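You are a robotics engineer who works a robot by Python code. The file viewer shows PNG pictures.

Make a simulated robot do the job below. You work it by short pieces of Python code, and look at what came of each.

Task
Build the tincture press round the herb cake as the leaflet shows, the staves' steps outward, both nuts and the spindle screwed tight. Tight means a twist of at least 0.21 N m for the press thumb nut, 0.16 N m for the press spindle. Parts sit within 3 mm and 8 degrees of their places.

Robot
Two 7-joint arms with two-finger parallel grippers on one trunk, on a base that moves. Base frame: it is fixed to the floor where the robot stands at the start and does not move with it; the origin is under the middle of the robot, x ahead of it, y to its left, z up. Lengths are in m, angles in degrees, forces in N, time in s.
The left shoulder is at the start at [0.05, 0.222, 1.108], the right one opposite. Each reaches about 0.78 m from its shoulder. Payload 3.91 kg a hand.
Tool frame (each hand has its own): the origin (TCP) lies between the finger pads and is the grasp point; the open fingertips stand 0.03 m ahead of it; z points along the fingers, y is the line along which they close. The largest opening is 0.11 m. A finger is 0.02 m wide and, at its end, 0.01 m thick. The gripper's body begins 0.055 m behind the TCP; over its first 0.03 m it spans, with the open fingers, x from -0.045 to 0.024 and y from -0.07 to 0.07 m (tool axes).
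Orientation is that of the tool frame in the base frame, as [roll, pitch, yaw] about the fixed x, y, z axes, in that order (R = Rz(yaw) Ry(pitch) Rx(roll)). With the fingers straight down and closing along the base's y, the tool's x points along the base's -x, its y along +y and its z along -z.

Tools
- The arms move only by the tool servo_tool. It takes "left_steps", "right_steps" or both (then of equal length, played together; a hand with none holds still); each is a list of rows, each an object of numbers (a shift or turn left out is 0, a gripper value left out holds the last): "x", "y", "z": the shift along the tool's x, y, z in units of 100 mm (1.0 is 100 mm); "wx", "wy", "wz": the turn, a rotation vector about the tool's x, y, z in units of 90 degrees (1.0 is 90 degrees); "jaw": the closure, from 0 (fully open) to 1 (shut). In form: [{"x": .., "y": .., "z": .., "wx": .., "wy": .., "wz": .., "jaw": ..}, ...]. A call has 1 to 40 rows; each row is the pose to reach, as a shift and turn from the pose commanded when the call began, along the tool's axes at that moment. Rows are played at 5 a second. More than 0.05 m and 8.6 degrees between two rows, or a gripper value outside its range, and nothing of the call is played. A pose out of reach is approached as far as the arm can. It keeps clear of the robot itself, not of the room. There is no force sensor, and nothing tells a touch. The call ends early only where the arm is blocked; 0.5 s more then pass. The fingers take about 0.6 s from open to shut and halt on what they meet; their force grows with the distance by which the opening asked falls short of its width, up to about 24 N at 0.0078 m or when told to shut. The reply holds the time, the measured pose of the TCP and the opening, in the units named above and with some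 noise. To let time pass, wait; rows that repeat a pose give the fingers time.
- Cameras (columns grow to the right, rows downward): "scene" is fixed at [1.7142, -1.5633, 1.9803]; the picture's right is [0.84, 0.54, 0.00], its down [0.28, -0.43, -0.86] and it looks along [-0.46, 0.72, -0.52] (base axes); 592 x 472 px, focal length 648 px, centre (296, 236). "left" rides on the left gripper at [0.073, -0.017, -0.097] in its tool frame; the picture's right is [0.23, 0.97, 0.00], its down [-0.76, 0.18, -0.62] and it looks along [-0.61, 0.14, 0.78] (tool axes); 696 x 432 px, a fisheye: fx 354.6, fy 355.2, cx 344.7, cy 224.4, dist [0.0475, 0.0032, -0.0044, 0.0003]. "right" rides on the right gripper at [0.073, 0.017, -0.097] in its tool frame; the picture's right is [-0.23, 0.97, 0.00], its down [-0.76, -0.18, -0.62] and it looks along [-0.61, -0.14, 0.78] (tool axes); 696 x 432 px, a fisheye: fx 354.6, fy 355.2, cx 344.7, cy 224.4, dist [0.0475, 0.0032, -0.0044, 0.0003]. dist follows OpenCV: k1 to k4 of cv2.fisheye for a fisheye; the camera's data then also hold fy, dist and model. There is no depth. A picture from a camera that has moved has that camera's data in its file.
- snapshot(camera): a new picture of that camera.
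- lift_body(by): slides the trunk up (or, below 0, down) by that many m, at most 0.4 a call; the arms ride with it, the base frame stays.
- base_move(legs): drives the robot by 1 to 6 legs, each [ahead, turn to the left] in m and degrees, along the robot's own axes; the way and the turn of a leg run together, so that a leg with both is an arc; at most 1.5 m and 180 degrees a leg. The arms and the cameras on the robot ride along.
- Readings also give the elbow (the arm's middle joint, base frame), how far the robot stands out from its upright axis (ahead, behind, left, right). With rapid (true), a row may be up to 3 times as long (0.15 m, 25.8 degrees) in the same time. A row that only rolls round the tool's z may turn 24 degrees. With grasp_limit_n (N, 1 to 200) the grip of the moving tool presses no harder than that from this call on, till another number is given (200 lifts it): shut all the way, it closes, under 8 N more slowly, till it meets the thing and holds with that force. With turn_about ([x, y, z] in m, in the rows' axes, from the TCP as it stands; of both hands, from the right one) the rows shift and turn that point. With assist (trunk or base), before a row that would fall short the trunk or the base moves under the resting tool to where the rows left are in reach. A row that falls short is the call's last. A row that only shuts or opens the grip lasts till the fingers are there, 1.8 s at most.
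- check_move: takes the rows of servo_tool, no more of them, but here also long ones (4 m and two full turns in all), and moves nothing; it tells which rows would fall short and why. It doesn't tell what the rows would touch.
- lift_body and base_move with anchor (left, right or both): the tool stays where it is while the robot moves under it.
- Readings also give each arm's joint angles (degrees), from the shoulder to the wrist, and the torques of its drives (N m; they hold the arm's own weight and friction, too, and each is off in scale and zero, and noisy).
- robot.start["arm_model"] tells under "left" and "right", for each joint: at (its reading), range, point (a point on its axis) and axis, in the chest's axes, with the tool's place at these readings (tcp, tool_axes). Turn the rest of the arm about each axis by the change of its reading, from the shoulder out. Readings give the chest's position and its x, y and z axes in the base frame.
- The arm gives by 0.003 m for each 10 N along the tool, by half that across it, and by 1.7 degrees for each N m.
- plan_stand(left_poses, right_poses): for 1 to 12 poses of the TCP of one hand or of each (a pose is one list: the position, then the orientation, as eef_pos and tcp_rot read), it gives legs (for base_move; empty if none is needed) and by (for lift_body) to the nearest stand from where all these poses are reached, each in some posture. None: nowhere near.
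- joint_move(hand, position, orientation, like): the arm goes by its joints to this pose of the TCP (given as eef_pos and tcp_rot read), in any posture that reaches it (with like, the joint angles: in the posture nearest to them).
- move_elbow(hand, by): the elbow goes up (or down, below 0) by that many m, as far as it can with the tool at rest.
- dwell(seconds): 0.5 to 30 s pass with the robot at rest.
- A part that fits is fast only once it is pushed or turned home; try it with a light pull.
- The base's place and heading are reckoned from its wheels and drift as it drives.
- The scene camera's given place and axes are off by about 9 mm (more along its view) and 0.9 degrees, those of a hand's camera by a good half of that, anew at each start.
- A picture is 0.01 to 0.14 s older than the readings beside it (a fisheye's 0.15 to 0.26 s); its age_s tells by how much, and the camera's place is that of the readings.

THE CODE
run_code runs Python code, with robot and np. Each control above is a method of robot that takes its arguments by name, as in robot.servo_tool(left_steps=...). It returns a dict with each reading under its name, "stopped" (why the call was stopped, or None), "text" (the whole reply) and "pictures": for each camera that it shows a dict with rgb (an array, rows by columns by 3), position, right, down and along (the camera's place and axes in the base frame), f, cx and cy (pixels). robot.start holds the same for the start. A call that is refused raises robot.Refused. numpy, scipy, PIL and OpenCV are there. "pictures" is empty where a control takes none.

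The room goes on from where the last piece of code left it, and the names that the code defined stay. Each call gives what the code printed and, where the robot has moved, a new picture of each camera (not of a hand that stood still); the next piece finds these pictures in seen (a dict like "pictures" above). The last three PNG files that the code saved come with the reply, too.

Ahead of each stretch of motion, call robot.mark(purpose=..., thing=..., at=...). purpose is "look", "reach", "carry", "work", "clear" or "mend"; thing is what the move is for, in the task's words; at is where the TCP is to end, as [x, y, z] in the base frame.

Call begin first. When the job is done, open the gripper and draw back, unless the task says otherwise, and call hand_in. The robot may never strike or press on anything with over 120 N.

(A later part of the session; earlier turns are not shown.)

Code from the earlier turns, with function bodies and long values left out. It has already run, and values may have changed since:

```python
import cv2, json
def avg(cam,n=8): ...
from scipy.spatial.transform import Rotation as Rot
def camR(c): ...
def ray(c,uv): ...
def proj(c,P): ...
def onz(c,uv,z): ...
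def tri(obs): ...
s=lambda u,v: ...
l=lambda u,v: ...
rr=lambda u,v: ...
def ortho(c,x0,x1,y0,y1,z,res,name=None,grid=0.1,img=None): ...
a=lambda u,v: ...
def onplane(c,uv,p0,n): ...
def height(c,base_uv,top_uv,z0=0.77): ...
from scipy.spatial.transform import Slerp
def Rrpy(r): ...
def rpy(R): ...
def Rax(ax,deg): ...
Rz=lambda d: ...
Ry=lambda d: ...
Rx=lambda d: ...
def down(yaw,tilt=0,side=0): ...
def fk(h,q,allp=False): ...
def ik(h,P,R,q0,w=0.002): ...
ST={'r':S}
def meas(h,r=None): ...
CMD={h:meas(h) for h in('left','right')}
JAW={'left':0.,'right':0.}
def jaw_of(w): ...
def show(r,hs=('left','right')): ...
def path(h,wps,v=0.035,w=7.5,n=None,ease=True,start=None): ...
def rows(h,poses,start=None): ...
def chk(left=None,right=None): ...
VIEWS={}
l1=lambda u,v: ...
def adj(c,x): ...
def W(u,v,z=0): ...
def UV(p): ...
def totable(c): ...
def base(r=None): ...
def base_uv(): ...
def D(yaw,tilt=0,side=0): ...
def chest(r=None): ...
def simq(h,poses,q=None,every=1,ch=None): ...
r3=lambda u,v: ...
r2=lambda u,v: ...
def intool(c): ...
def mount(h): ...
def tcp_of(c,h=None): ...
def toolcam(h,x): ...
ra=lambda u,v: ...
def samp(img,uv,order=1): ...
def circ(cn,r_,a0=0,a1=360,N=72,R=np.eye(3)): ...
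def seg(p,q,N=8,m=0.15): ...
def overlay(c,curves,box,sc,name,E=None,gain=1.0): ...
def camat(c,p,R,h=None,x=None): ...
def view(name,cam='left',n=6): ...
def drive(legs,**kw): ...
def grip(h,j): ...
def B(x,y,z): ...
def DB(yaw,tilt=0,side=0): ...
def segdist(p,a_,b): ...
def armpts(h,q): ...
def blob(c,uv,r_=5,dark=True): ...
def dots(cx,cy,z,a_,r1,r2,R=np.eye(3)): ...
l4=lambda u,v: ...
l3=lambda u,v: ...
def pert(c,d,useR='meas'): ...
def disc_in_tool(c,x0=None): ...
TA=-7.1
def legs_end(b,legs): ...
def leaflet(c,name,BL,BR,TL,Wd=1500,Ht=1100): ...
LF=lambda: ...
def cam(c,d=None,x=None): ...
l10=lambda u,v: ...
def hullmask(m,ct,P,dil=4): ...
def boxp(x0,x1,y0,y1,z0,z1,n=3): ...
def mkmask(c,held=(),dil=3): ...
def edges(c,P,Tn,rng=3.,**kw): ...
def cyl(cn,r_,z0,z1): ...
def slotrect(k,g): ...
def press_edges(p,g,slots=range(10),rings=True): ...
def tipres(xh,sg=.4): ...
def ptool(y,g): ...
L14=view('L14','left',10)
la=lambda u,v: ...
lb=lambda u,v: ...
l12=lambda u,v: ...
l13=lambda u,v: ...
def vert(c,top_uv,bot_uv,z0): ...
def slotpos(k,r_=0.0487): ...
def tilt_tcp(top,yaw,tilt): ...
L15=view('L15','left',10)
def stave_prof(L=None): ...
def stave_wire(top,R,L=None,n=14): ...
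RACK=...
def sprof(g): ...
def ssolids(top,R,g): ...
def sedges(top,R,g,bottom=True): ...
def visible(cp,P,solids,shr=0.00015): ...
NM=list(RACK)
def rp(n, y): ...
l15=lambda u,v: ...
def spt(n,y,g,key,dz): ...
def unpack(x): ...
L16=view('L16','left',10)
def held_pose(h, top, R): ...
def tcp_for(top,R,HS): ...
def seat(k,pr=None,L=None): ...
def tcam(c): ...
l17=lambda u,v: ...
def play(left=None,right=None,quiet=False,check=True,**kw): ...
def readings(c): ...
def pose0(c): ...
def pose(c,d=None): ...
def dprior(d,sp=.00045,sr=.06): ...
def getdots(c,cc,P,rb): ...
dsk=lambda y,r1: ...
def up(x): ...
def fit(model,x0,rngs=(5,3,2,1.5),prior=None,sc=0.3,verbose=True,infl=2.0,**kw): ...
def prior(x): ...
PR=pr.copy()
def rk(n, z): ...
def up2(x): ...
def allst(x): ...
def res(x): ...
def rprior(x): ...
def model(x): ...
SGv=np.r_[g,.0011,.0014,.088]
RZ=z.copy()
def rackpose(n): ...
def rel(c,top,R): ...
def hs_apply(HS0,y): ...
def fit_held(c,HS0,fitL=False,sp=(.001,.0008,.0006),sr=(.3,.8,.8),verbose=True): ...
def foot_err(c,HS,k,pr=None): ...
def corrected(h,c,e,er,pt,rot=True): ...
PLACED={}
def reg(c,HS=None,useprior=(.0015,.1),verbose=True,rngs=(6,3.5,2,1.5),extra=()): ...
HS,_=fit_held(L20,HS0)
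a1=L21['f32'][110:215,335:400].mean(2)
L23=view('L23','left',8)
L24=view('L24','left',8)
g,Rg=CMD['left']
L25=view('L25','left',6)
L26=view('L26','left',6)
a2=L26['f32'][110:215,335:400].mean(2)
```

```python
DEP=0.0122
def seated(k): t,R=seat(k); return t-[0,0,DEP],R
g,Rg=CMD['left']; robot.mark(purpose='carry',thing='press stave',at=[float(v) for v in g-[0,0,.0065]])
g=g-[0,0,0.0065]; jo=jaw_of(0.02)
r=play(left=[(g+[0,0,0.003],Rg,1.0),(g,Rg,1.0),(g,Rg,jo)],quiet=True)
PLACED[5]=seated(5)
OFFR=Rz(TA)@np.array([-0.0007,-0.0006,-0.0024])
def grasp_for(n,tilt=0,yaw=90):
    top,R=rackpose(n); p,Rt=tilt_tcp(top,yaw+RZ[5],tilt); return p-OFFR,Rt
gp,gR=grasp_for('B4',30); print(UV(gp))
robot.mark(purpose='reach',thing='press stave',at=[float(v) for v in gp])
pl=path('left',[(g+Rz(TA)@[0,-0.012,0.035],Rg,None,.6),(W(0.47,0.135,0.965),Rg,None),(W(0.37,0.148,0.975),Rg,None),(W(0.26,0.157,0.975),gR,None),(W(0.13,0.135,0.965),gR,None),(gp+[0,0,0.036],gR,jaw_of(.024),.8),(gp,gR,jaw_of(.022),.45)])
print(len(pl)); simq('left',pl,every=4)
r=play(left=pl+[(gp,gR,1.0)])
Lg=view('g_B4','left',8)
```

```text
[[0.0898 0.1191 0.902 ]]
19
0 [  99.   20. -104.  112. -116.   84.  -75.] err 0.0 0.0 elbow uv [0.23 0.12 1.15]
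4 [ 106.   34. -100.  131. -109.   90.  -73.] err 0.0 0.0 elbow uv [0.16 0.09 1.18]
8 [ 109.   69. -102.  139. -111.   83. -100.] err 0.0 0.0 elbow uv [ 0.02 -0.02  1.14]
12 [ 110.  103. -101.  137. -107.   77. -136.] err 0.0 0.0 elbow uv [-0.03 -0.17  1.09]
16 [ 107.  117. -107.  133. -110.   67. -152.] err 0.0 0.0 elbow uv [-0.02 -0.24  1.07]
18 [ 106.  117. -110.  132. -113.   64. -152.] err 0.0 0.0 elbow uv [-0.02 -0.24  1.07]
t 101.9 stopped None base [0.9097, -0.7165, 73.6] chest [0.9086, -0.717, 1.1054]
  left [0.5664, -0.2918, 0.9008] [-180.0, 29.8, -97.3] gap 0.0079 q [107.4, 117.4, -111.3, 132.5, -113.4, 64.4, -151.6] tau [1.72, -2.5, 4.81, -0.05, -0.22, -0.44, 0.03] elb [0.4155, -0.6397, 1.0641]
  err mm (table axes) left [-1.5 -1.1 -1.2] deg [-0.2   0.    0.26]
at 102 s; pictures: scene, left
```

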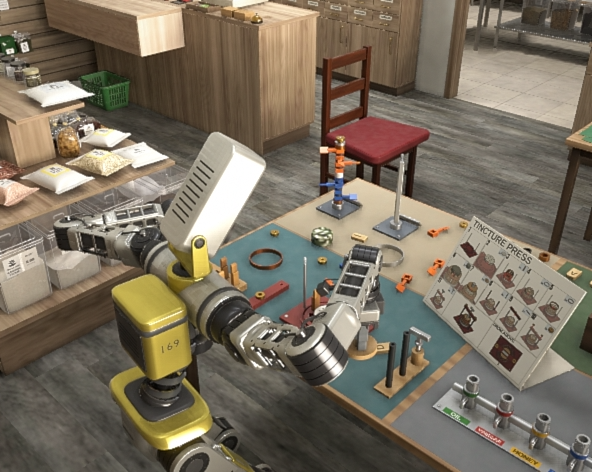

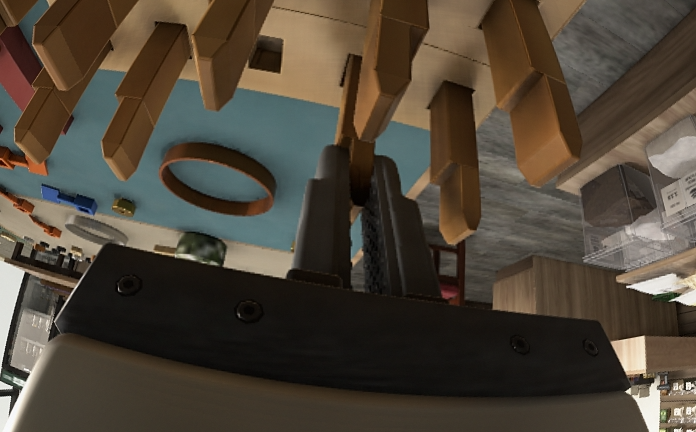

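```python
TAKEN=['B3']
def rack_edges(b,empty):
    # b: u_east,u_west,v_south,v_north (rel. to A1 slot centre), ztop, hu, hv
    R=Rz(TA+RZ[5]); o=W(RZ[0],RZ[1],b[4]); Ps=[];Ts=[]
    q=np.array([[b[0],b[2],0],[b[0],b[3],0],[b[1],b[3],0],[b[1],b[2],0]])
    for i in range(4): p,t=seg(q[i],q[(i+1)%4],24,0.04); Ps.append(p);Ts.append(t)
    for n in empty:
        i,j,_=RACK[n]; c0=np.array([-RZ[2]*i,RZ[3]*j,0]); q=c0+np.array([[b[5],-b[6],0],[b[5],b[6],0],[-b[5],b[6],0],[-b[5],-b[6],0]])
        for i in range(4): p,t=seg(q[i],q[(i+1)%4],5,0.2); Ps.append(p);Ts.append(t)
    return np.vstack(Ps)@R.T+o,np.vstack(Ts)@R.T
def rack_solids(excl): 
    G=SGv.copy(); return sum([ssolids(*rackpose(n),G) for n in NM if n not in excl],[])
def reg_rack(c,held,RBv=None,verbose=True):
    mkmask(c); cp=cam(c,np.zeros(6))['position']; sol_=rack_solids(TAKEN); G=SGv.copy(); G[10]=RZ[4]-0.822
    Ps=[];Ts=[]
    for n in NM:
        if n in TAKEN or n==held: continue
        P,T=sedges(*rackpose(n),G,bottom=False); k=visible(cp,P,sol_)&(P[:,2]<RZ[4]-0.005)|(visible(cp,P,sol_)&(np.abs(T[:,2])<.1)); Ps.append(P[k]);Ts.append(T[k])
    if RBv is not None:
        P,T=rack_edges(RBv,TAKEN); k=visible(cp,P,sol_,shr=-0.0015); Ps.append(P[k]);Ts.append(T[k])
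    P,T=np.vstack(Ps),np.vstack(Ts)
    c['d']=fit(lambda d:[(cam(c,d),P,T)],np.zeros(6),rngs=(6,3.5,2,1.5),prior=lambda d:dprior(d,.0012,.1),thr=3,verbose=verbose); reg_rack.P=P
    if verbose: print('rack d mm',np.round(c['d'][:3]@Rz(TA)*1000,2),np.round(np.degrees(c['d'][3:]),2))
reg_rack(Lg,'B4')
RB=np.array([0.0245,-0.2125,-0.028,0.084,0.821,0.008,0.0112])
VV=[(L14,[]),(L16,[]),(L15,[]),(Lg,['B3'])]; VMs=[visible(cam(c)['position'],rack_edges(RB,e_)[0],rack_solids(e_),shr=-.002) for c,e_ in VV]
RB=fit(lambda b:[(cam(c),*[a_[m] for a_ in rack_edges(b,e_)]) for (c,e_),m in zip(VV,VMs)],RB,rngs=(6,3,1.5),prior=lambda b:list((b-RB)/.003)); print(RB,fit.sd)
reg_rack(Lg,'B4',RB); overlay(cam(Lg),[reg_rack.P],(90,0,620,260),2.8,'a.png',gain=1.5)
HS0=rel(Lg,*rackpose('B4')); print(HS0[0]); TAKEN.append('B4')
```

```text
n 428 med res 0.291 inl 0.71
rack d mm [-0.39 -1.01 -0.32] [0.11 0.01 0.14]
n 123 med res 0.243 inl 0.89
[ 0.0241 -0.2107 -0.0275  0.0837  0.8205  0.0081  0.0114] [0.0001 0.0002 0.0001 0.0002 0.0002 0.0002 0.0002]
n 455 med res 0.278 inl 0.73
rack d mm [-0.39 -1.01 -0.31] [0.11 0.02 0.13]
[-0.0082 -0.0006  0.0105]
at 102 s; pictures: a.png
```

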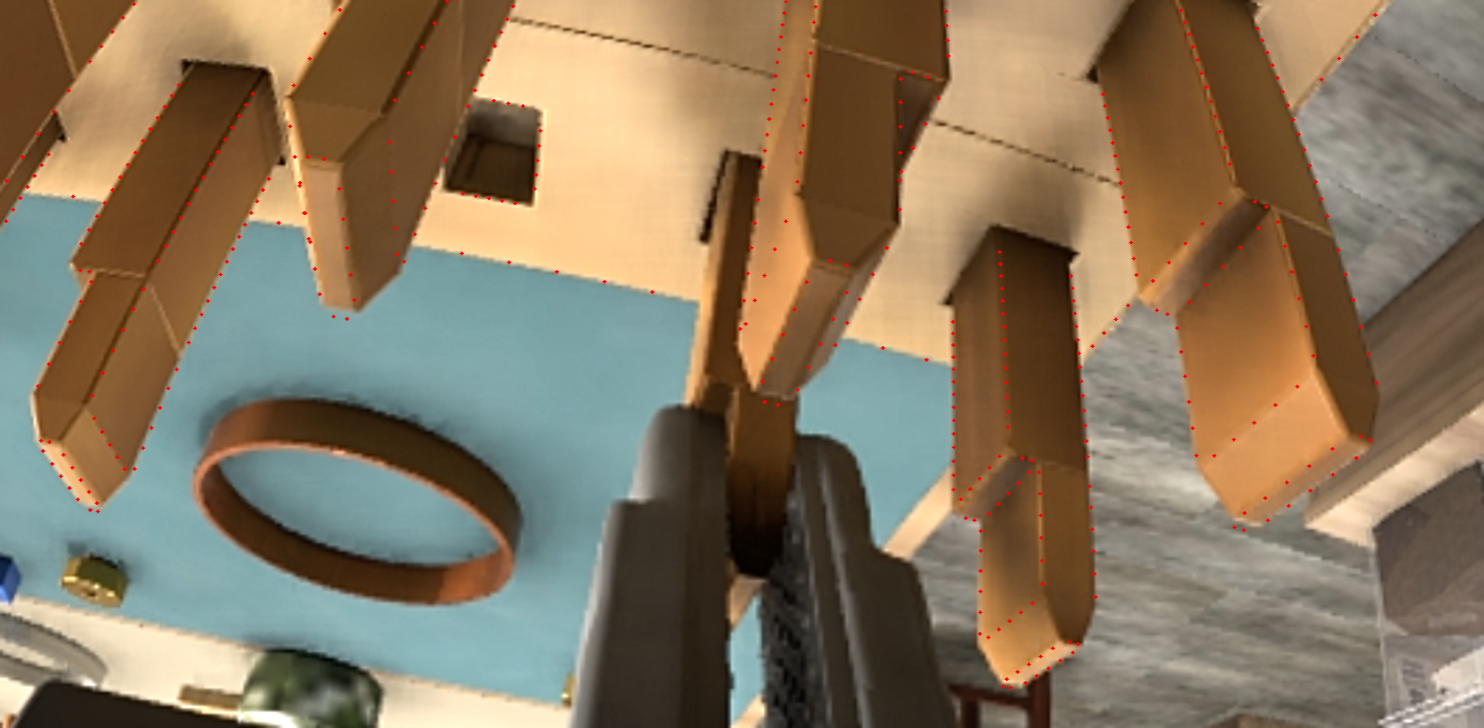

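```python
OFFP=Rz(TA)@np.array([-0.0012,0.0008,-0.0016])
def hover_for(k,HS,hgt=0.006,out=0.0015):
    top,R=seat(k); p,Rt=tcp_for(top+R@np.array([out,0,hgt]),R,HS); return p-OFFP,Rt
hp,hR=hover_for(0,HS0); print(UV(hp),rpy(hR))
robot.mark(purpose='carry',thing='press stave',at=[float(v) for v in hp-[0,0,0.018]])
g,Rg=CMD['left']
pl=path('left',[(g+[0,0,0.03],Rg,None,0.5),(g+[0,0,0.10],Rg,None),(W(0.17,0.145,1.015),Rg,None),(W(0.27,0.16,1.012),hR,None),(W(0.37,0.147,1.0),hR,None),(W(0.47,0.122,0.985),hR,None),(W(0.58,0.135,0.965),hR,None),(hp+[0,0,0.022],hR,None,.7),(hp,hR,None,.3)])
print(len(pl))
r=play(left=pl)
def look(k,name=None,n=8,draw=True):
    global HS
    c=view(name or 'v%d'%len(VIEWS),'left',n); HS,_=fit_held(c,HS0,verbose=draw); reg(c,HS,verbose=draw); e,er,f=foot_err(c,HS,k)
    if draw:
        p,R=pose(c); overlay(cam(c),[reg.P,fit_held.P@R.T+p],(270,0,470,150),6,'a.png',gain=1.8)
    return c,e,er,f
c,e,er,f=look(0)
```

```text
[[0.6028 0.1852 0.9248]] [179.987   29.8981 -96.9121]
25
t 107.2 stopped None base [0.9097, -0.7165, 73.6] chest [0.9091, -0.717, 1.1062]
  left [1.0839, -0.2873, 0.9232] [179.8, 29.8, -96.5] gap 0.0079 q [98.0, 2.7, -101.7, 93.6, -112.1, 84.3, -76.5] tau [12.03, 0.84, 5.29, -1.47, -0.5, -0.02, 0.08] elb [0.7965, -0.324, 1.1436]
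  err mm (table axes) left [-1.6  1.2 -1.6] deg [-0.1   0.16  0.51]
n 51 med res 0.256 inl 0.88
held: shift mm [-0.55 -0.32  0.3 ] rot [-0.04  0.1  -0.44] dL -0.0
n 149 med res 0.128 inl 0.99
dots 19 shift px [-0.28  0.02]
reg d mm [-0.36  0.76  0.81] [ 0.02  0.03 -0.04]
foot offset radial,tangential,height mm [0.73 0.79 6.95] rot [-0.15  0.2  -0.02]
at 107 s; pictures: scene, left, a.png
```

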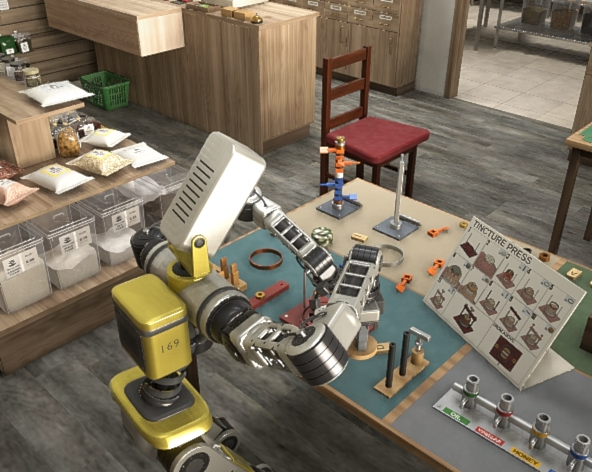

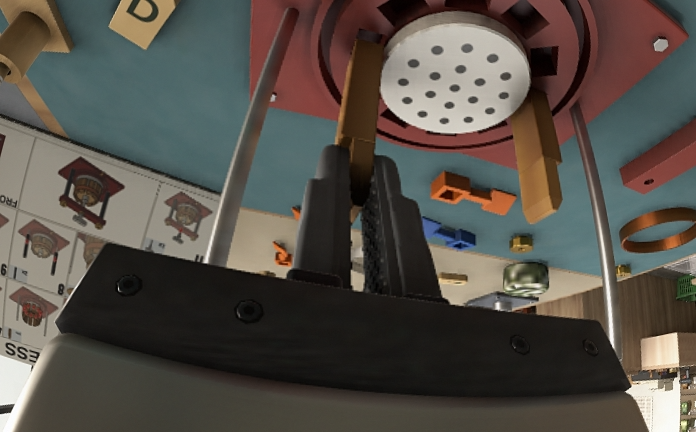

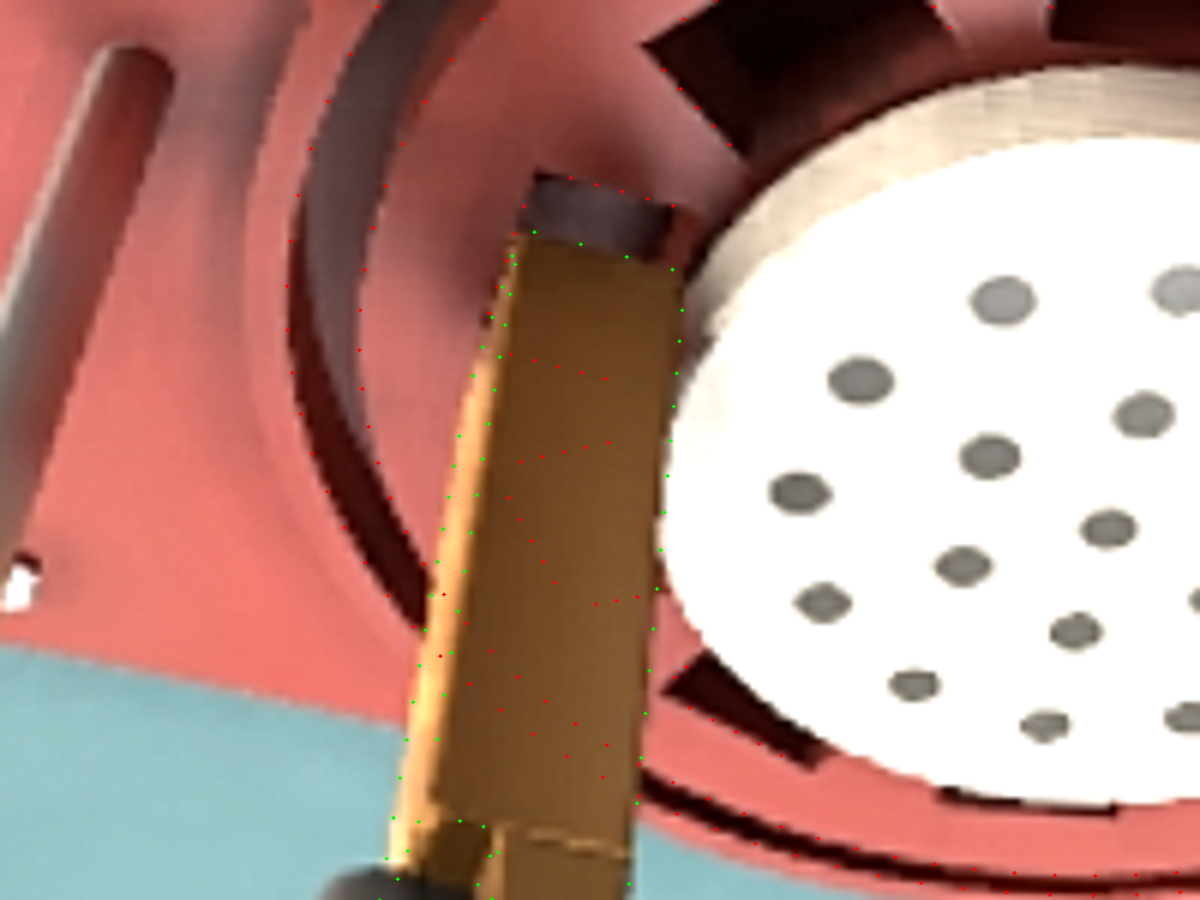

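```python
def enter(k,c,e,er,f,bias=(0,0),to=-0.003):
    R=seat(k)[1]; e2=e-R@np.array([bias[0],bias[1],0]); g,Rg=corrected('left',c,e2,er,f,rot=False); h0=e[2]
    zs=[z_ for z_ in (h0-0.002,0.002,0.0005,-0.001,to) if z_<h0-0.0005 and z_>=to]
    return play(left=[(g+[0,0,z_],Rg,1.0) for z_ in zs])
r=enter(0,c,e,er,f,(0,0.0002)); c,e,er,f=look(0)
```

```text
t 108.5 stopped None base [0.9097, -0.7165, 73.6] chest [0.9091, -0.717, 1.1062]
  left [1.084, -0.2883, 0.9131] [179.8, 29.8, -96.5] gap 0.0079 q [97.1, 2.7, -102.5, 93.9, -113.1, 83.7, -75.8] tau [11.88, 0.7, 5.12, -1.68, -0.48, 0.0, 0.07] elb [0.7946, -0.3264, 1.1398]
  err mm (table axes) left [-0.7  0.8 -1.7] deg [-0.1   0.16  0.51]
n 50 med res 0.189 inl 0.88
held: shift mm [-0.47 -0.43  0.42] rot [-0.39  0.14 -0.37] dL 0.0
n 161 med res 0.118 inl 0.99
dots 19 shift px [-0.31 -0.07]
reg d mm [-0.34  0.51  0.16] [ 0.05  0.03 -0.03]
foot offset radial,tangential,height mm [-0.17 -0.86 -3.61] rot [-0.52  0.24  0.02]
at 109 s; pictures: scene, left, a.png
```

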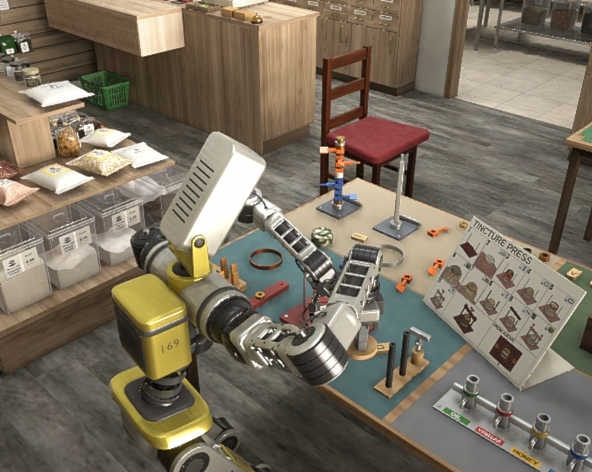

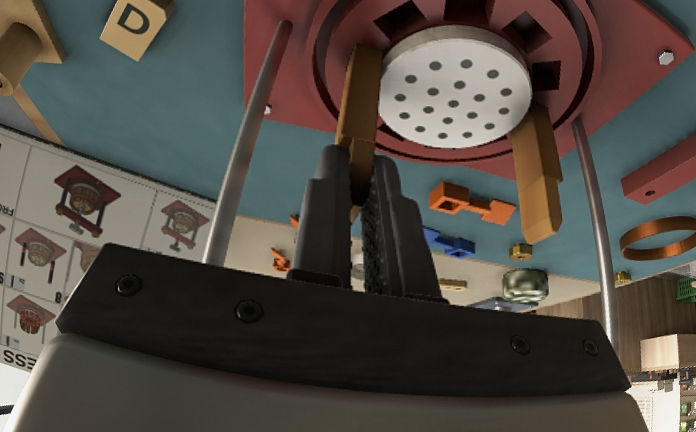

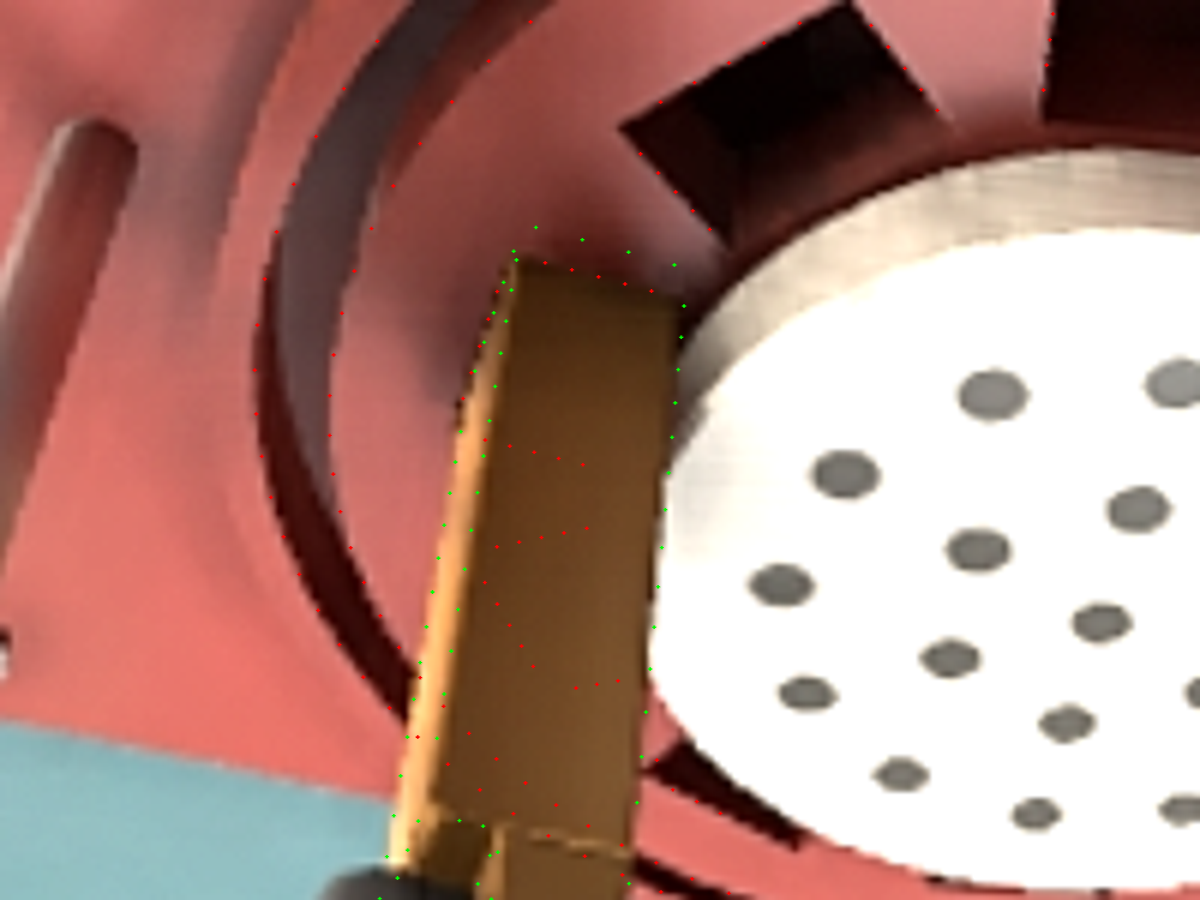

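```python
def boxdist(Q,lo,hi): return np.linalg.norm(np.maximum(0,np.maximum(np.array(lo)-Q,Q-np.array(hi))),axis=1)
def rodpos(s_): return PR[:3]+Rz(PR[3])@np.array([s_*.0915,0,0])
EXTRA={}
def obstacles(skip=()):
    O={}
    for s_ in(-1,1): O['rod%d'%s_]=(np.array([[*rodpos(s_)[:2],z_] for z_ in np.arange(.81,.9861,.004)]),0.0042)
    for k,v in PLACED.items(): O['st%d'%k]=(sedges(*v,SGv)[0],0.)
    for n in NM:
        if n not in TAKEN: O[n]=(sedges(*rackpose(n),SGv)[0],0.)
    O.update(EXTRA); return {k:v for k,v in O.items() if k not in skip}
def clearance(h,pl,held=None,skip=(),off=None,gap=None,thr=0.012,start=None):
    O=obstacles(skip); best={}; prev=(*(start or CMD[h]),JAW[h]); off=OFFP if off is None else off; sy=1 if h=='right' else -1
    for i,cur in enumerate(pl):
        sl=Slerp([0,1],Rot.from_matrix([prev[1],cur[1]]))
        for t in(.25,.5,.75,1):
            p=prev[0]+(cur[0]-prev[0])*t+off; R=sl(t).as_matrix(); g_=max(gap or 0,0.11*(1-(prev[2]+(cur[2]-prev[2])*t)))/2
            Bx={'f+':([-.0095,g_,0.005],[.0095,g_+.01,.03]),'f-':([-.0095,-g_-.01,0.005],[.0095,-g_,.03]),'F+':([-.011,g_,-.055],[.011,g_+.016,.008]),'F-':([-.011,-g_-.016,-.055],[.011,-g_,.008]),
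                'body':([-.024,-.07,-.11],[.024,.07,-.055]),'motor':([-.045,-.022,-.11],[0,.022,-.055]),'cam':([.062,sy*.019-.016,-.125],[.1,sy*.019+.016,-.087]),'wrist':([-.04,-.04,-.23],[.04,.04,-.1])}
            for k,(P,rad) in O.items():
                Q=(P-p)@R; ds={b:boxdist(Q,*v).min()-rad for b,v in Bx.items()}
                if held is not None: ds['held']=held(Q)-rad
                b=min(ds,key=ds.get)
                if k not in best or ds[b]<best[k][0]: best[k]=(ds[b],b,i)
        prev=cur
    print('rows',len(pl),'clearance:',{k:(round(float(v[0])*1000,1),v[1],v[2]) for k,v in best.items() if v[0]<thr}); return min(v[0] for v in best.values())
def stave_held(HS): return lambda Q:boxdist((Q-HS[0])@HS[1],[-.0044,-.01,-.088],[.0094,.01,0]).min()
def seat_release(k,e,f_height=None):
    g,Rg=CMD['left']; dz=-DEP-0.0008-e[2]; n=max(2,int(np.ceil(-dz/0.004)))
    pl=[(g+[0,0,dz*t],Rg,1.0) for t in np.linspace(0,1,n+1)[1:]]
    r=play(left=pl); return r
def release_to(n,via,tilt=0,yaw=90,up=0.035,run=True):
    g,Rg=CMD['left']; jo=jaw_of(0.02); gp,gR=grasp_for(n,tilt,yaw)
    j0=JAW['left']; JAW['left']=jo
    pl=[(g,Rg,jo)]+path('left',via(g,Rg,gp,gR)+[(gp+[0,0,0.036],gR,jaw_of(.024),.8),(gp,gR,jaw_of(.022),.45)]); JAW['left']=j0
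    cl=clearance('left',pl,gap=0.008); return pl+[(gp,gR,1.0)]
r=seat_release(0,e); c=view('s0','left',4); reg(c,HS); foot_err(c,HS,0)
PLACED[0]=seated(0)
pl=release_to('B1',lambda g,Rg,gp,gR:[(g+Rz(TA)@[0,-0.012,0.035],Rg,None,.6),(W(0.56,0.135,0.965),D(90,22),None),(W(0.44,0.125,0.975),D(90,8),None),(W(0.30,0.13,0.975),gR,None)])
chk(left=pl);
```

```text
t 109.3 stopped None base [0.9097, -0.7165, 73.6] chest [0.9089, -0.7173, 1.1063]
  left [1.0839, -0.2881, 0.9054] [179.7, 29.9, -96.5] gap 0.0079 q [96.4, 2.4, -103.3, 93.7, -114.0, 83.2, -75.2] tau [9.93, 1.47, 4.12, -1.1, -0.27, -0.34, 0.05] elb [0.7991, -0.324, 1.1327]
  err mm (table axes) left [-0.8  1.  -0.1] deg [0.   0.25 0.56]
n 163 med res 0.107 inl 0.99
dots 19 shift px [-0.28 -0.09]
reg d mm [-1.03  0.58 -0.05] [-0.12  0.01 -0.05]
foot offset radial,tangential,height mm [ -0.18  -0.91 -11.36] rot [-0.49  0.26  0.07]
rows 19 clearance: {'st0': (0.0, 'f+', 0), 'B1': (6.1, 'f-', 18)}
every row is in reach
at 109 s; pictures: scene, left
```

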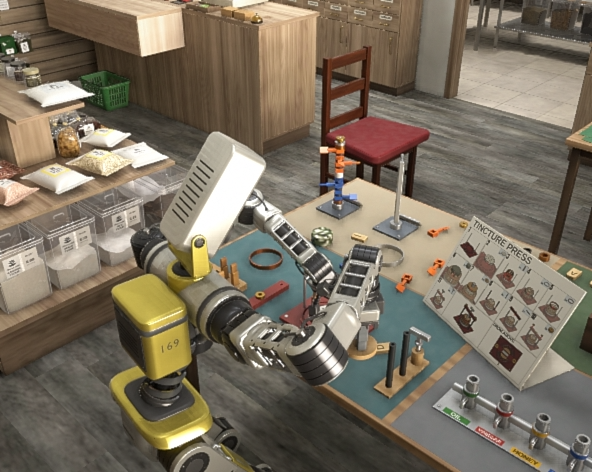

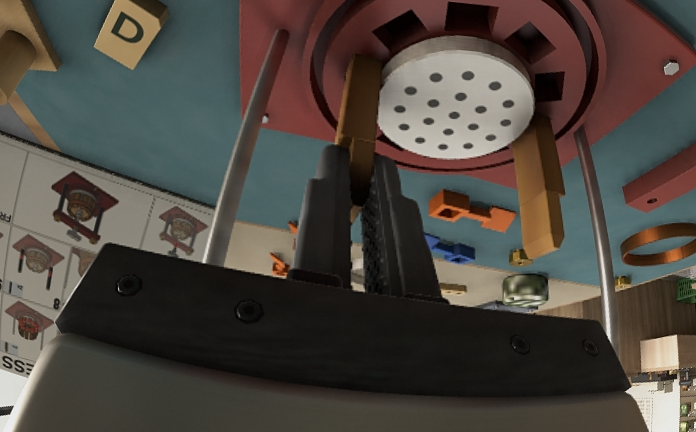

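```python
def pick(n,pl):
    global HS0,HS
    robot.mark(purpose='reach',thing='press stave',at=[float(v) for v in pl[-1][0]])
    r=play(left=pl); c=view('g_'+n,'left',6); reg_rack(c,n,RB); HS0=rel(c,*rackpose(n)); HS=HS0; TAKEN.append(n); print('in hand',HS0[0]*1000)
    assert 0.007<r['left_finger_gap']<0.0092
    return c
c=pick('B1',pl); overlay(cam(c),[reg_rack.P],(190,0,640,260),3,'a.png',gain=1.5)
def carry(k,via,hgt=0.006,out=0.0015):
    hp,hR=hover_for(k,HS0,hgt,out); g,Rg=CMD['left']
    pl=path('left',[(g+[0,0,0.03],Rg,None,0.5),(g+[0,0,0.10],Rg,None)]+via(hp,hR)+[(hp+[0,0,0.025],hR,None,.8),(hp,hR,None,.3)])
    clearance('left',pl,stave_held(HS0),gap=0.008); return pl
pl=carry(4,lambda hp,hR:[(W(0.30,0.20,1.025),D(130),None),(W(0.42,0.265,1.025),D(185),None),(W(0.495,0.25,1.02),D(225),None),(hp+[0,0,0.085],hR,None)]); chk(left=pl);
```

```text
t 114.2 stopped None base [0.9097, -0.7165, 73.6] chest [0.9083, -0.7169, 1.1069]
  left [0.7083, -0.2986, 0.9036] [-179.8, -0.1, -97.2] gap 0.0079 q [89.7, 77.0, -92.5, 124.3, -91.4, 87.8, -123.7] tau [6.88, 0.61, 4.84, -0.59, -0.03, -0.12, 0.07] elb [0.4588, -0.4458, 1.1065]
  err mm (table axes) left [-0.3 -0.8 -2.5] deg [-0.1  -0.2   0.36]
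n 531 med res 0.297 inl 0.79
rack d mm [-1.42 -0.2   0.33] [ 0.04  0.02 -0.05]
in hand [-0.2595 -1.0255  9.5812]
rows 30 clearance: {'rod-1': (6.2, 'motor', 29), 'st5': (7.5, 'held', 28)}
every row is in reach
at 114 s; pictures: scene, left, a.png
```

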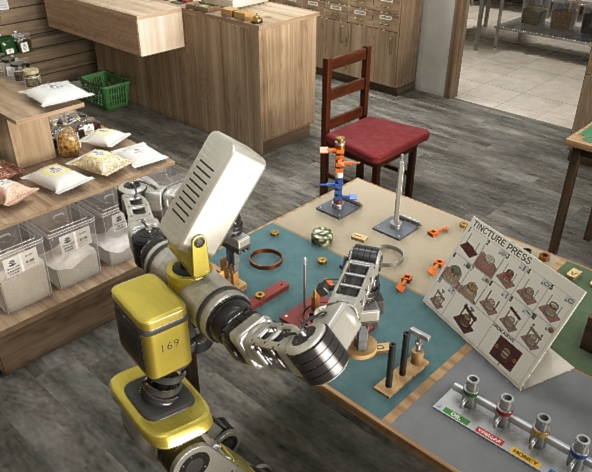

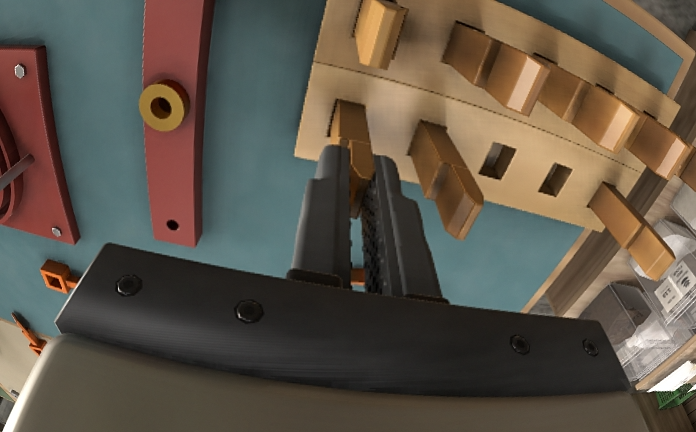

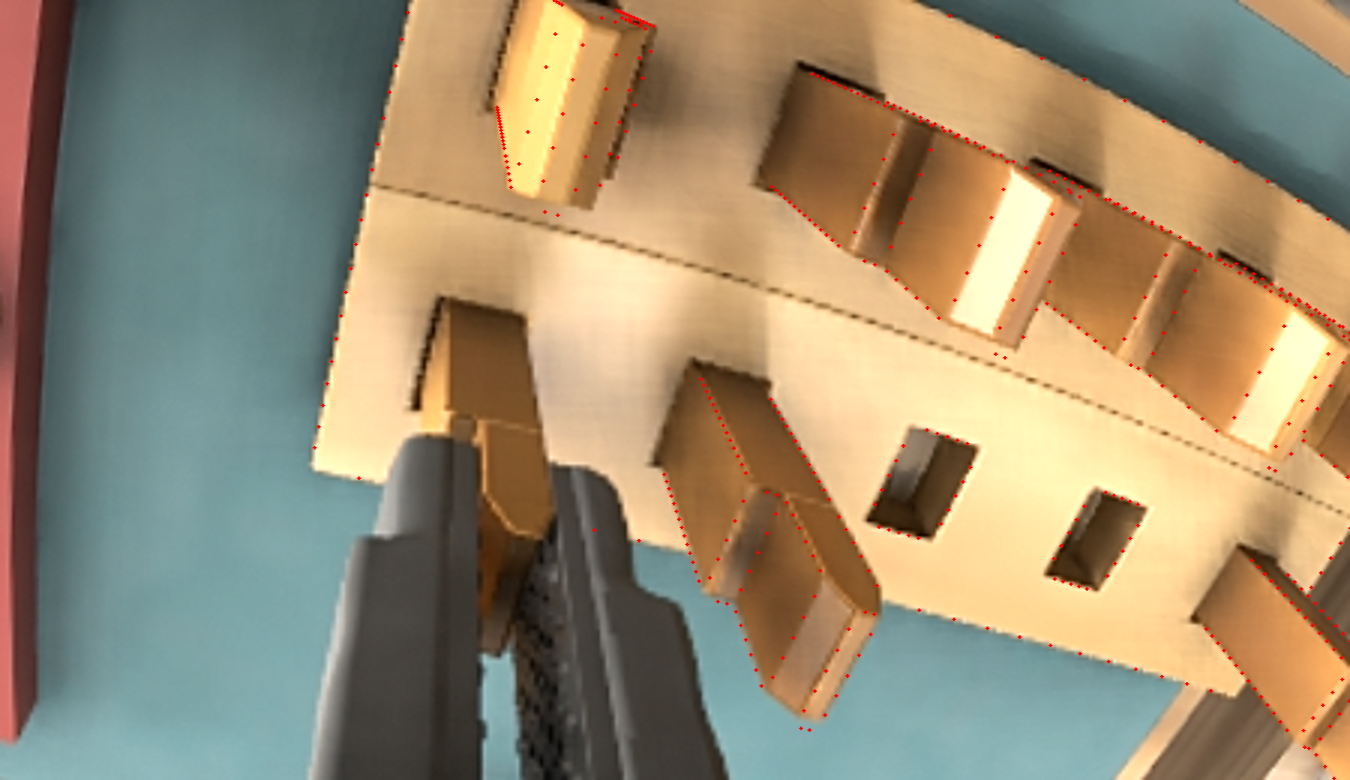

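```python
def snap(HS):
    p,R=HS; s_=np.sign(R[1,0]); e1=np.array([0,s_,0.]); z=R[:,2].copy(); z[1]=0; z/=np.linalg.norm(z)
    return np.array([p[0],0,p[2]]),np.array([e1,np.cross(z,e1),z]).T
HS0=snap(HS0)
pl=carry(4,lambda hp,hR:[(W(0.30,0.20,1.025),D(130),None),(W(0.42,0.265,1.025),D(185),None),(W(0.495,0.25,1.02),D(225),None),(hp+[0,0,0.085],hR,None)])
def look(k,name=None,n=8,draw=True,refit=True):
    global HS
    c=view(name or 'v%d'%len(VIEWS),'left',n)
    if refit: HS,_=fit_held(c,HS0,verbose=draw,sp=(.0003,.0008,.0006),sr=(.3,.3,.3))
    reg(c,HS,verbose=draw); e,er,f=foot_err(c,HS,k)
    if draw:
        p,R=pose(c); overlay(cam(c),[reg.P,fit_held.P@R.T+p],(250,20,470,190),6,'a.png',gain=1.6)
    return c,e,er,f
robot.mark(purpose='carry',thing='press stave',at=[float(v) for v in pl[-1][0]-[0,0,0.018]])
r=play(left=pl); c,e,er,f=look(4)
```

```text
rows 29 clearance: {'rod-1': (5.6, 'motor', 28), 'st5': (7.5, 'held', 24)}
t 120.2 stopped None base [0.9097, -0.7165, 73.6] chest [0.9082, -0.7172, 1.108]
  left [1.0031, -0.2355, 0.9267] [179.6, 0.2, 46.7] gap 0.0079 q [97.7, 16.4, -99.8, 79.8, -80.9, 83.9, 35.1] tau [13.39, 0.31, 5.27, -1.64, -0.11, -0.18, 0.04] elb [0.727, -0.3132, 1.1443]
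  err mm (table axes) left [-2.6  1.6 -2.6] deg [-0.51 -0.12  0.06]
n 46 med res 0.291 inl 0.78
held: shift mm [-0.28 -0.25 -0.06] rot [-0.02 -0.07 -0.41] dL -0.0
n 186 med res 0.112 inl 0.98
dots 18 shift px [-0.15 -0.38]
reg d mm [0.89 2.02 2.51] [ 0.   -0.01  0.03]
foot offset radial,tangential,height mm [ 2.13 -1.92  6.73] rot [ 0.34  0.31 -0.26]
at 120 s; pictures: scene, left, a.png
```

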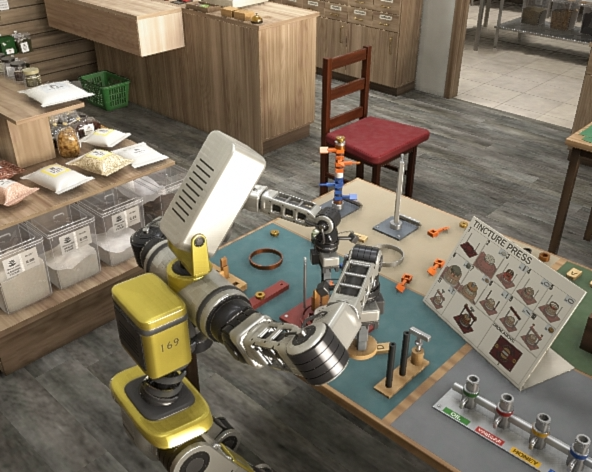

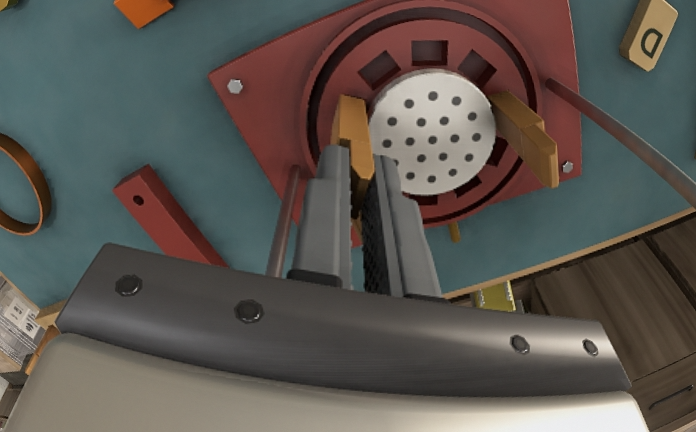

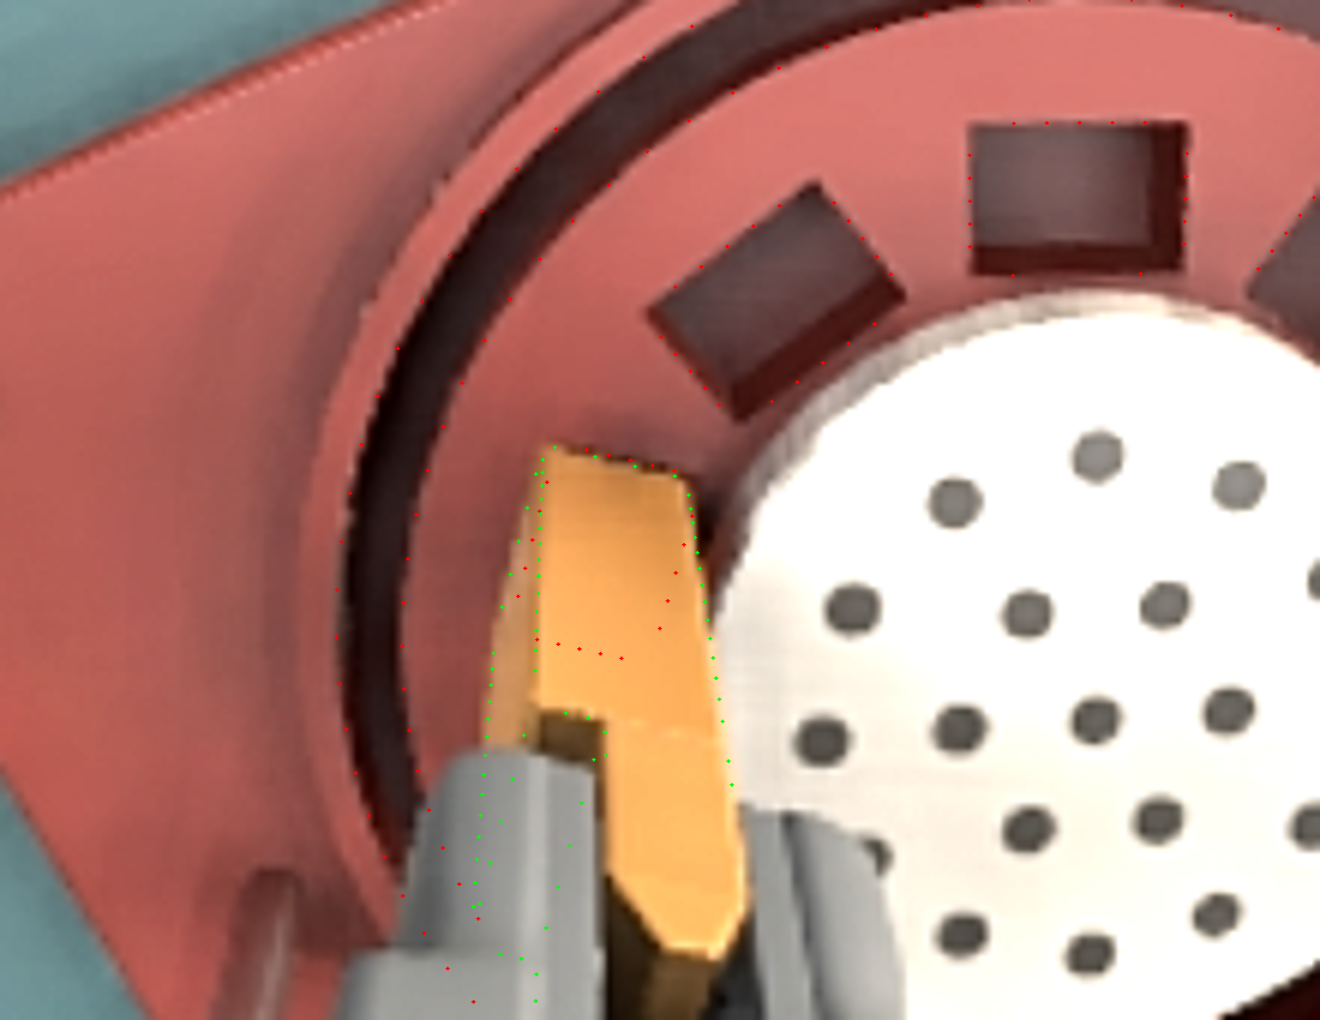

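```python
def mouth(k,c,e,er,f,hh=0.0015):
    g,Rg=corrected('left',c,e,er,f,rot=False); h0=e[2]
    return play(left=[(g+[0,0,z_],Rg,1.0) for z_ in((h0+hh)/2,hh)])
r=mouth(4,c,e,er,f); c,e,er,f=look(4,refit=False)
```

```text
t 120.9 stopped None base [0.9097, -0.7165, 73.6] chest [0.9082, -0.7171, 1.108]
  left [1.0044, -0.2391, 0.9215] [179.6, 0.2, 46.7] gap 0.0079 q [97.2, 16.5, -100.0, 80.5, -81.3, 83.3, 35.7] tau [13.32, 0.54, 5.21, -1.25, -0.1, -0.18, 0.08] elb [0.725, -0.3103, 1.1412]
  err mm (table axes) left [-1.4  1.  -2.6] deg [-0.51 -0.12  0.06]
n 186 med res 0.102 inl 0.97
dots 18 shift px [-0.16 -0.37]
reg d mm [-0.06  1.92  2.03] [ 0.02 -0.   -0.01]
foot offset radial,tangential,height mm [0.23 0.37 1.67] rot [ 0.33  0.34 -0.3 ]
at 121 s; pictures: scene, left, a.png
```

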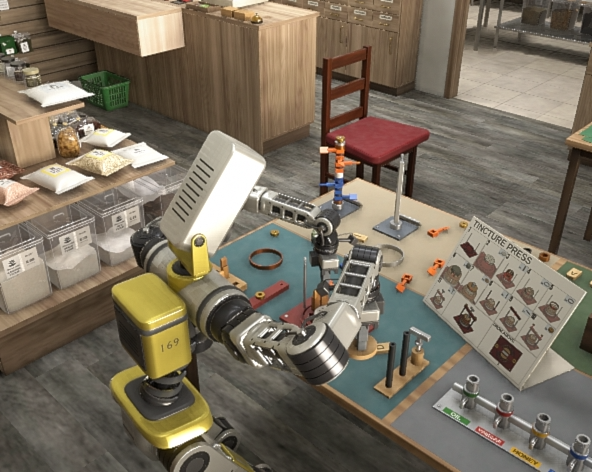

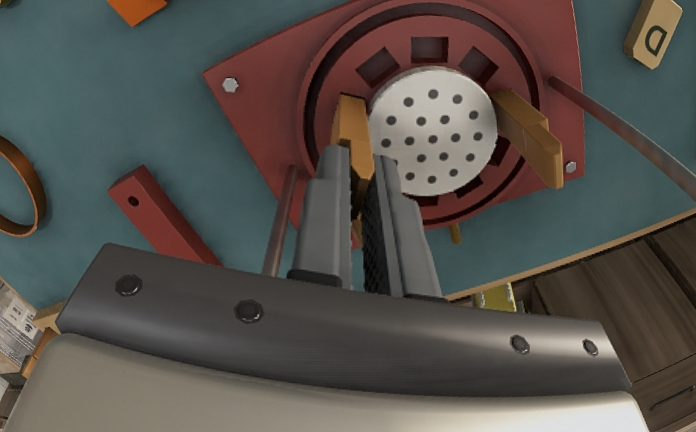

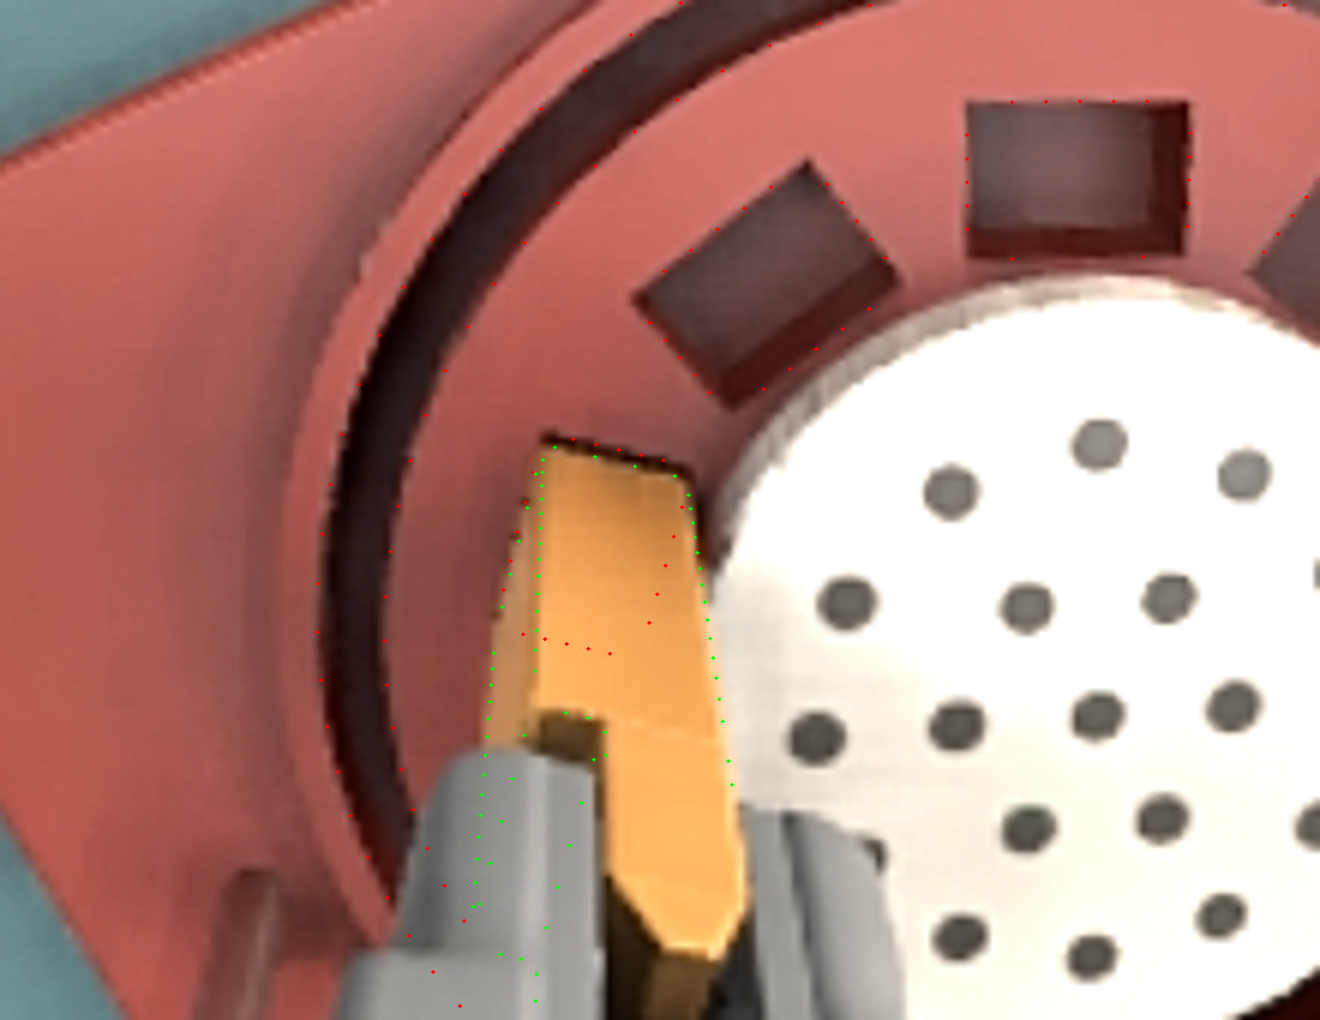

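```python
def insert(k,c,e,er,f):
    if np.hypot(*(e[:2]))>0.0011 and e[2]>0.003:
        mouth(k,c,e,er,f); c,e,er,f=look(k,refit=False,draw=False,n=6)
    t0=ST['r']['left_joint torques'][0]
    r=enter(k,c,e,er,f,to=-0.0035); c,e,er,f=look(k,refit=False,draw=False,n=6)
    if e[2]>-0.002 or t0-r['left_joint torques'][0]>1.6: print('NOT IN'); return False,(c,e,er,f)
    seat_release(k,e); c,e,er,f=look(k,refit=False,draw=False,n=6)
    ok=e[2]<-0.0108
    if ok: PLACED[k]=seated(k)
    print('seated',ok); return ok,(c,e,er,f)
ok,(c,e,er,f)=insert(4,c,e,er,f)
if ok: pl=release_to('B2',lambda g,Rg,gp,gR:[(g+[0,0,0.04],Rg,None,.6),(W(0.495,0.25,1.0),D(222),None),(W(0.42,0.26,1.005),D(185),None),(W(0.29,0.20,0.985),D(130),None)]); chk(left=pl)
```

```text
t 122.0 stopped None base [0.9097, -0.7165, 73.6] chest [0.9082, -0.7171, 1.108]
  left [1.0049, -0.2393, 0.9158] [179.6, 0.2, 46.7] gap 0.0079 q [96.8, 16.4, -100.3, 80.6, -81.8, 82.8, 35.9] tau [13.1, 0.62, 5.25, -1.41, -0.04, -0.22, 0.05] elb [0.7277, -0.3133, 1.141]
  err mm (table axes) left [-1.3  0.7 -3.1] deg [-0.51 -0.12  0.06]
foot offset radial,tangential,height mm [-0.47  0.23 -4.21] rot [ 0.31  0.28 -0.3 ]
t 123.1 stopped None base [0.9097, -0.7165, 73.6] chest [0.9081, -0.7175, 1.1081]
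  left [1.0046, -0.2383, 0.9109] [179.6, 0.3, 46.7] gap 0.0079 q [96.1, 16.3, -100.6, 80.4, -82.3, 82.2, 35.9] tau [12.04, 0.18, 4.53, -1.43, -0.13, -0.24, 0.06] elb [0.7253, -0.3108, 1.1375]
  err mm (table axes) left [-1.7  1.7  0.7] deg [-0.59 -0.06  0.06]
foot offset radial,tangential,height mm [ -0.42   0.1  -12.18] rot [ 0.29  0.28 -0.27]
seated True
rows 28 clearance: {'rod-1': (5.6, 'motor', 0), 'st5': (5.7, 'F+', 0), 'st4': (0.0, 'f-', 0), 'B2': (6.1, 'f-', 27)}
every row is in reach
at 123 s; pictures: scene, left
```

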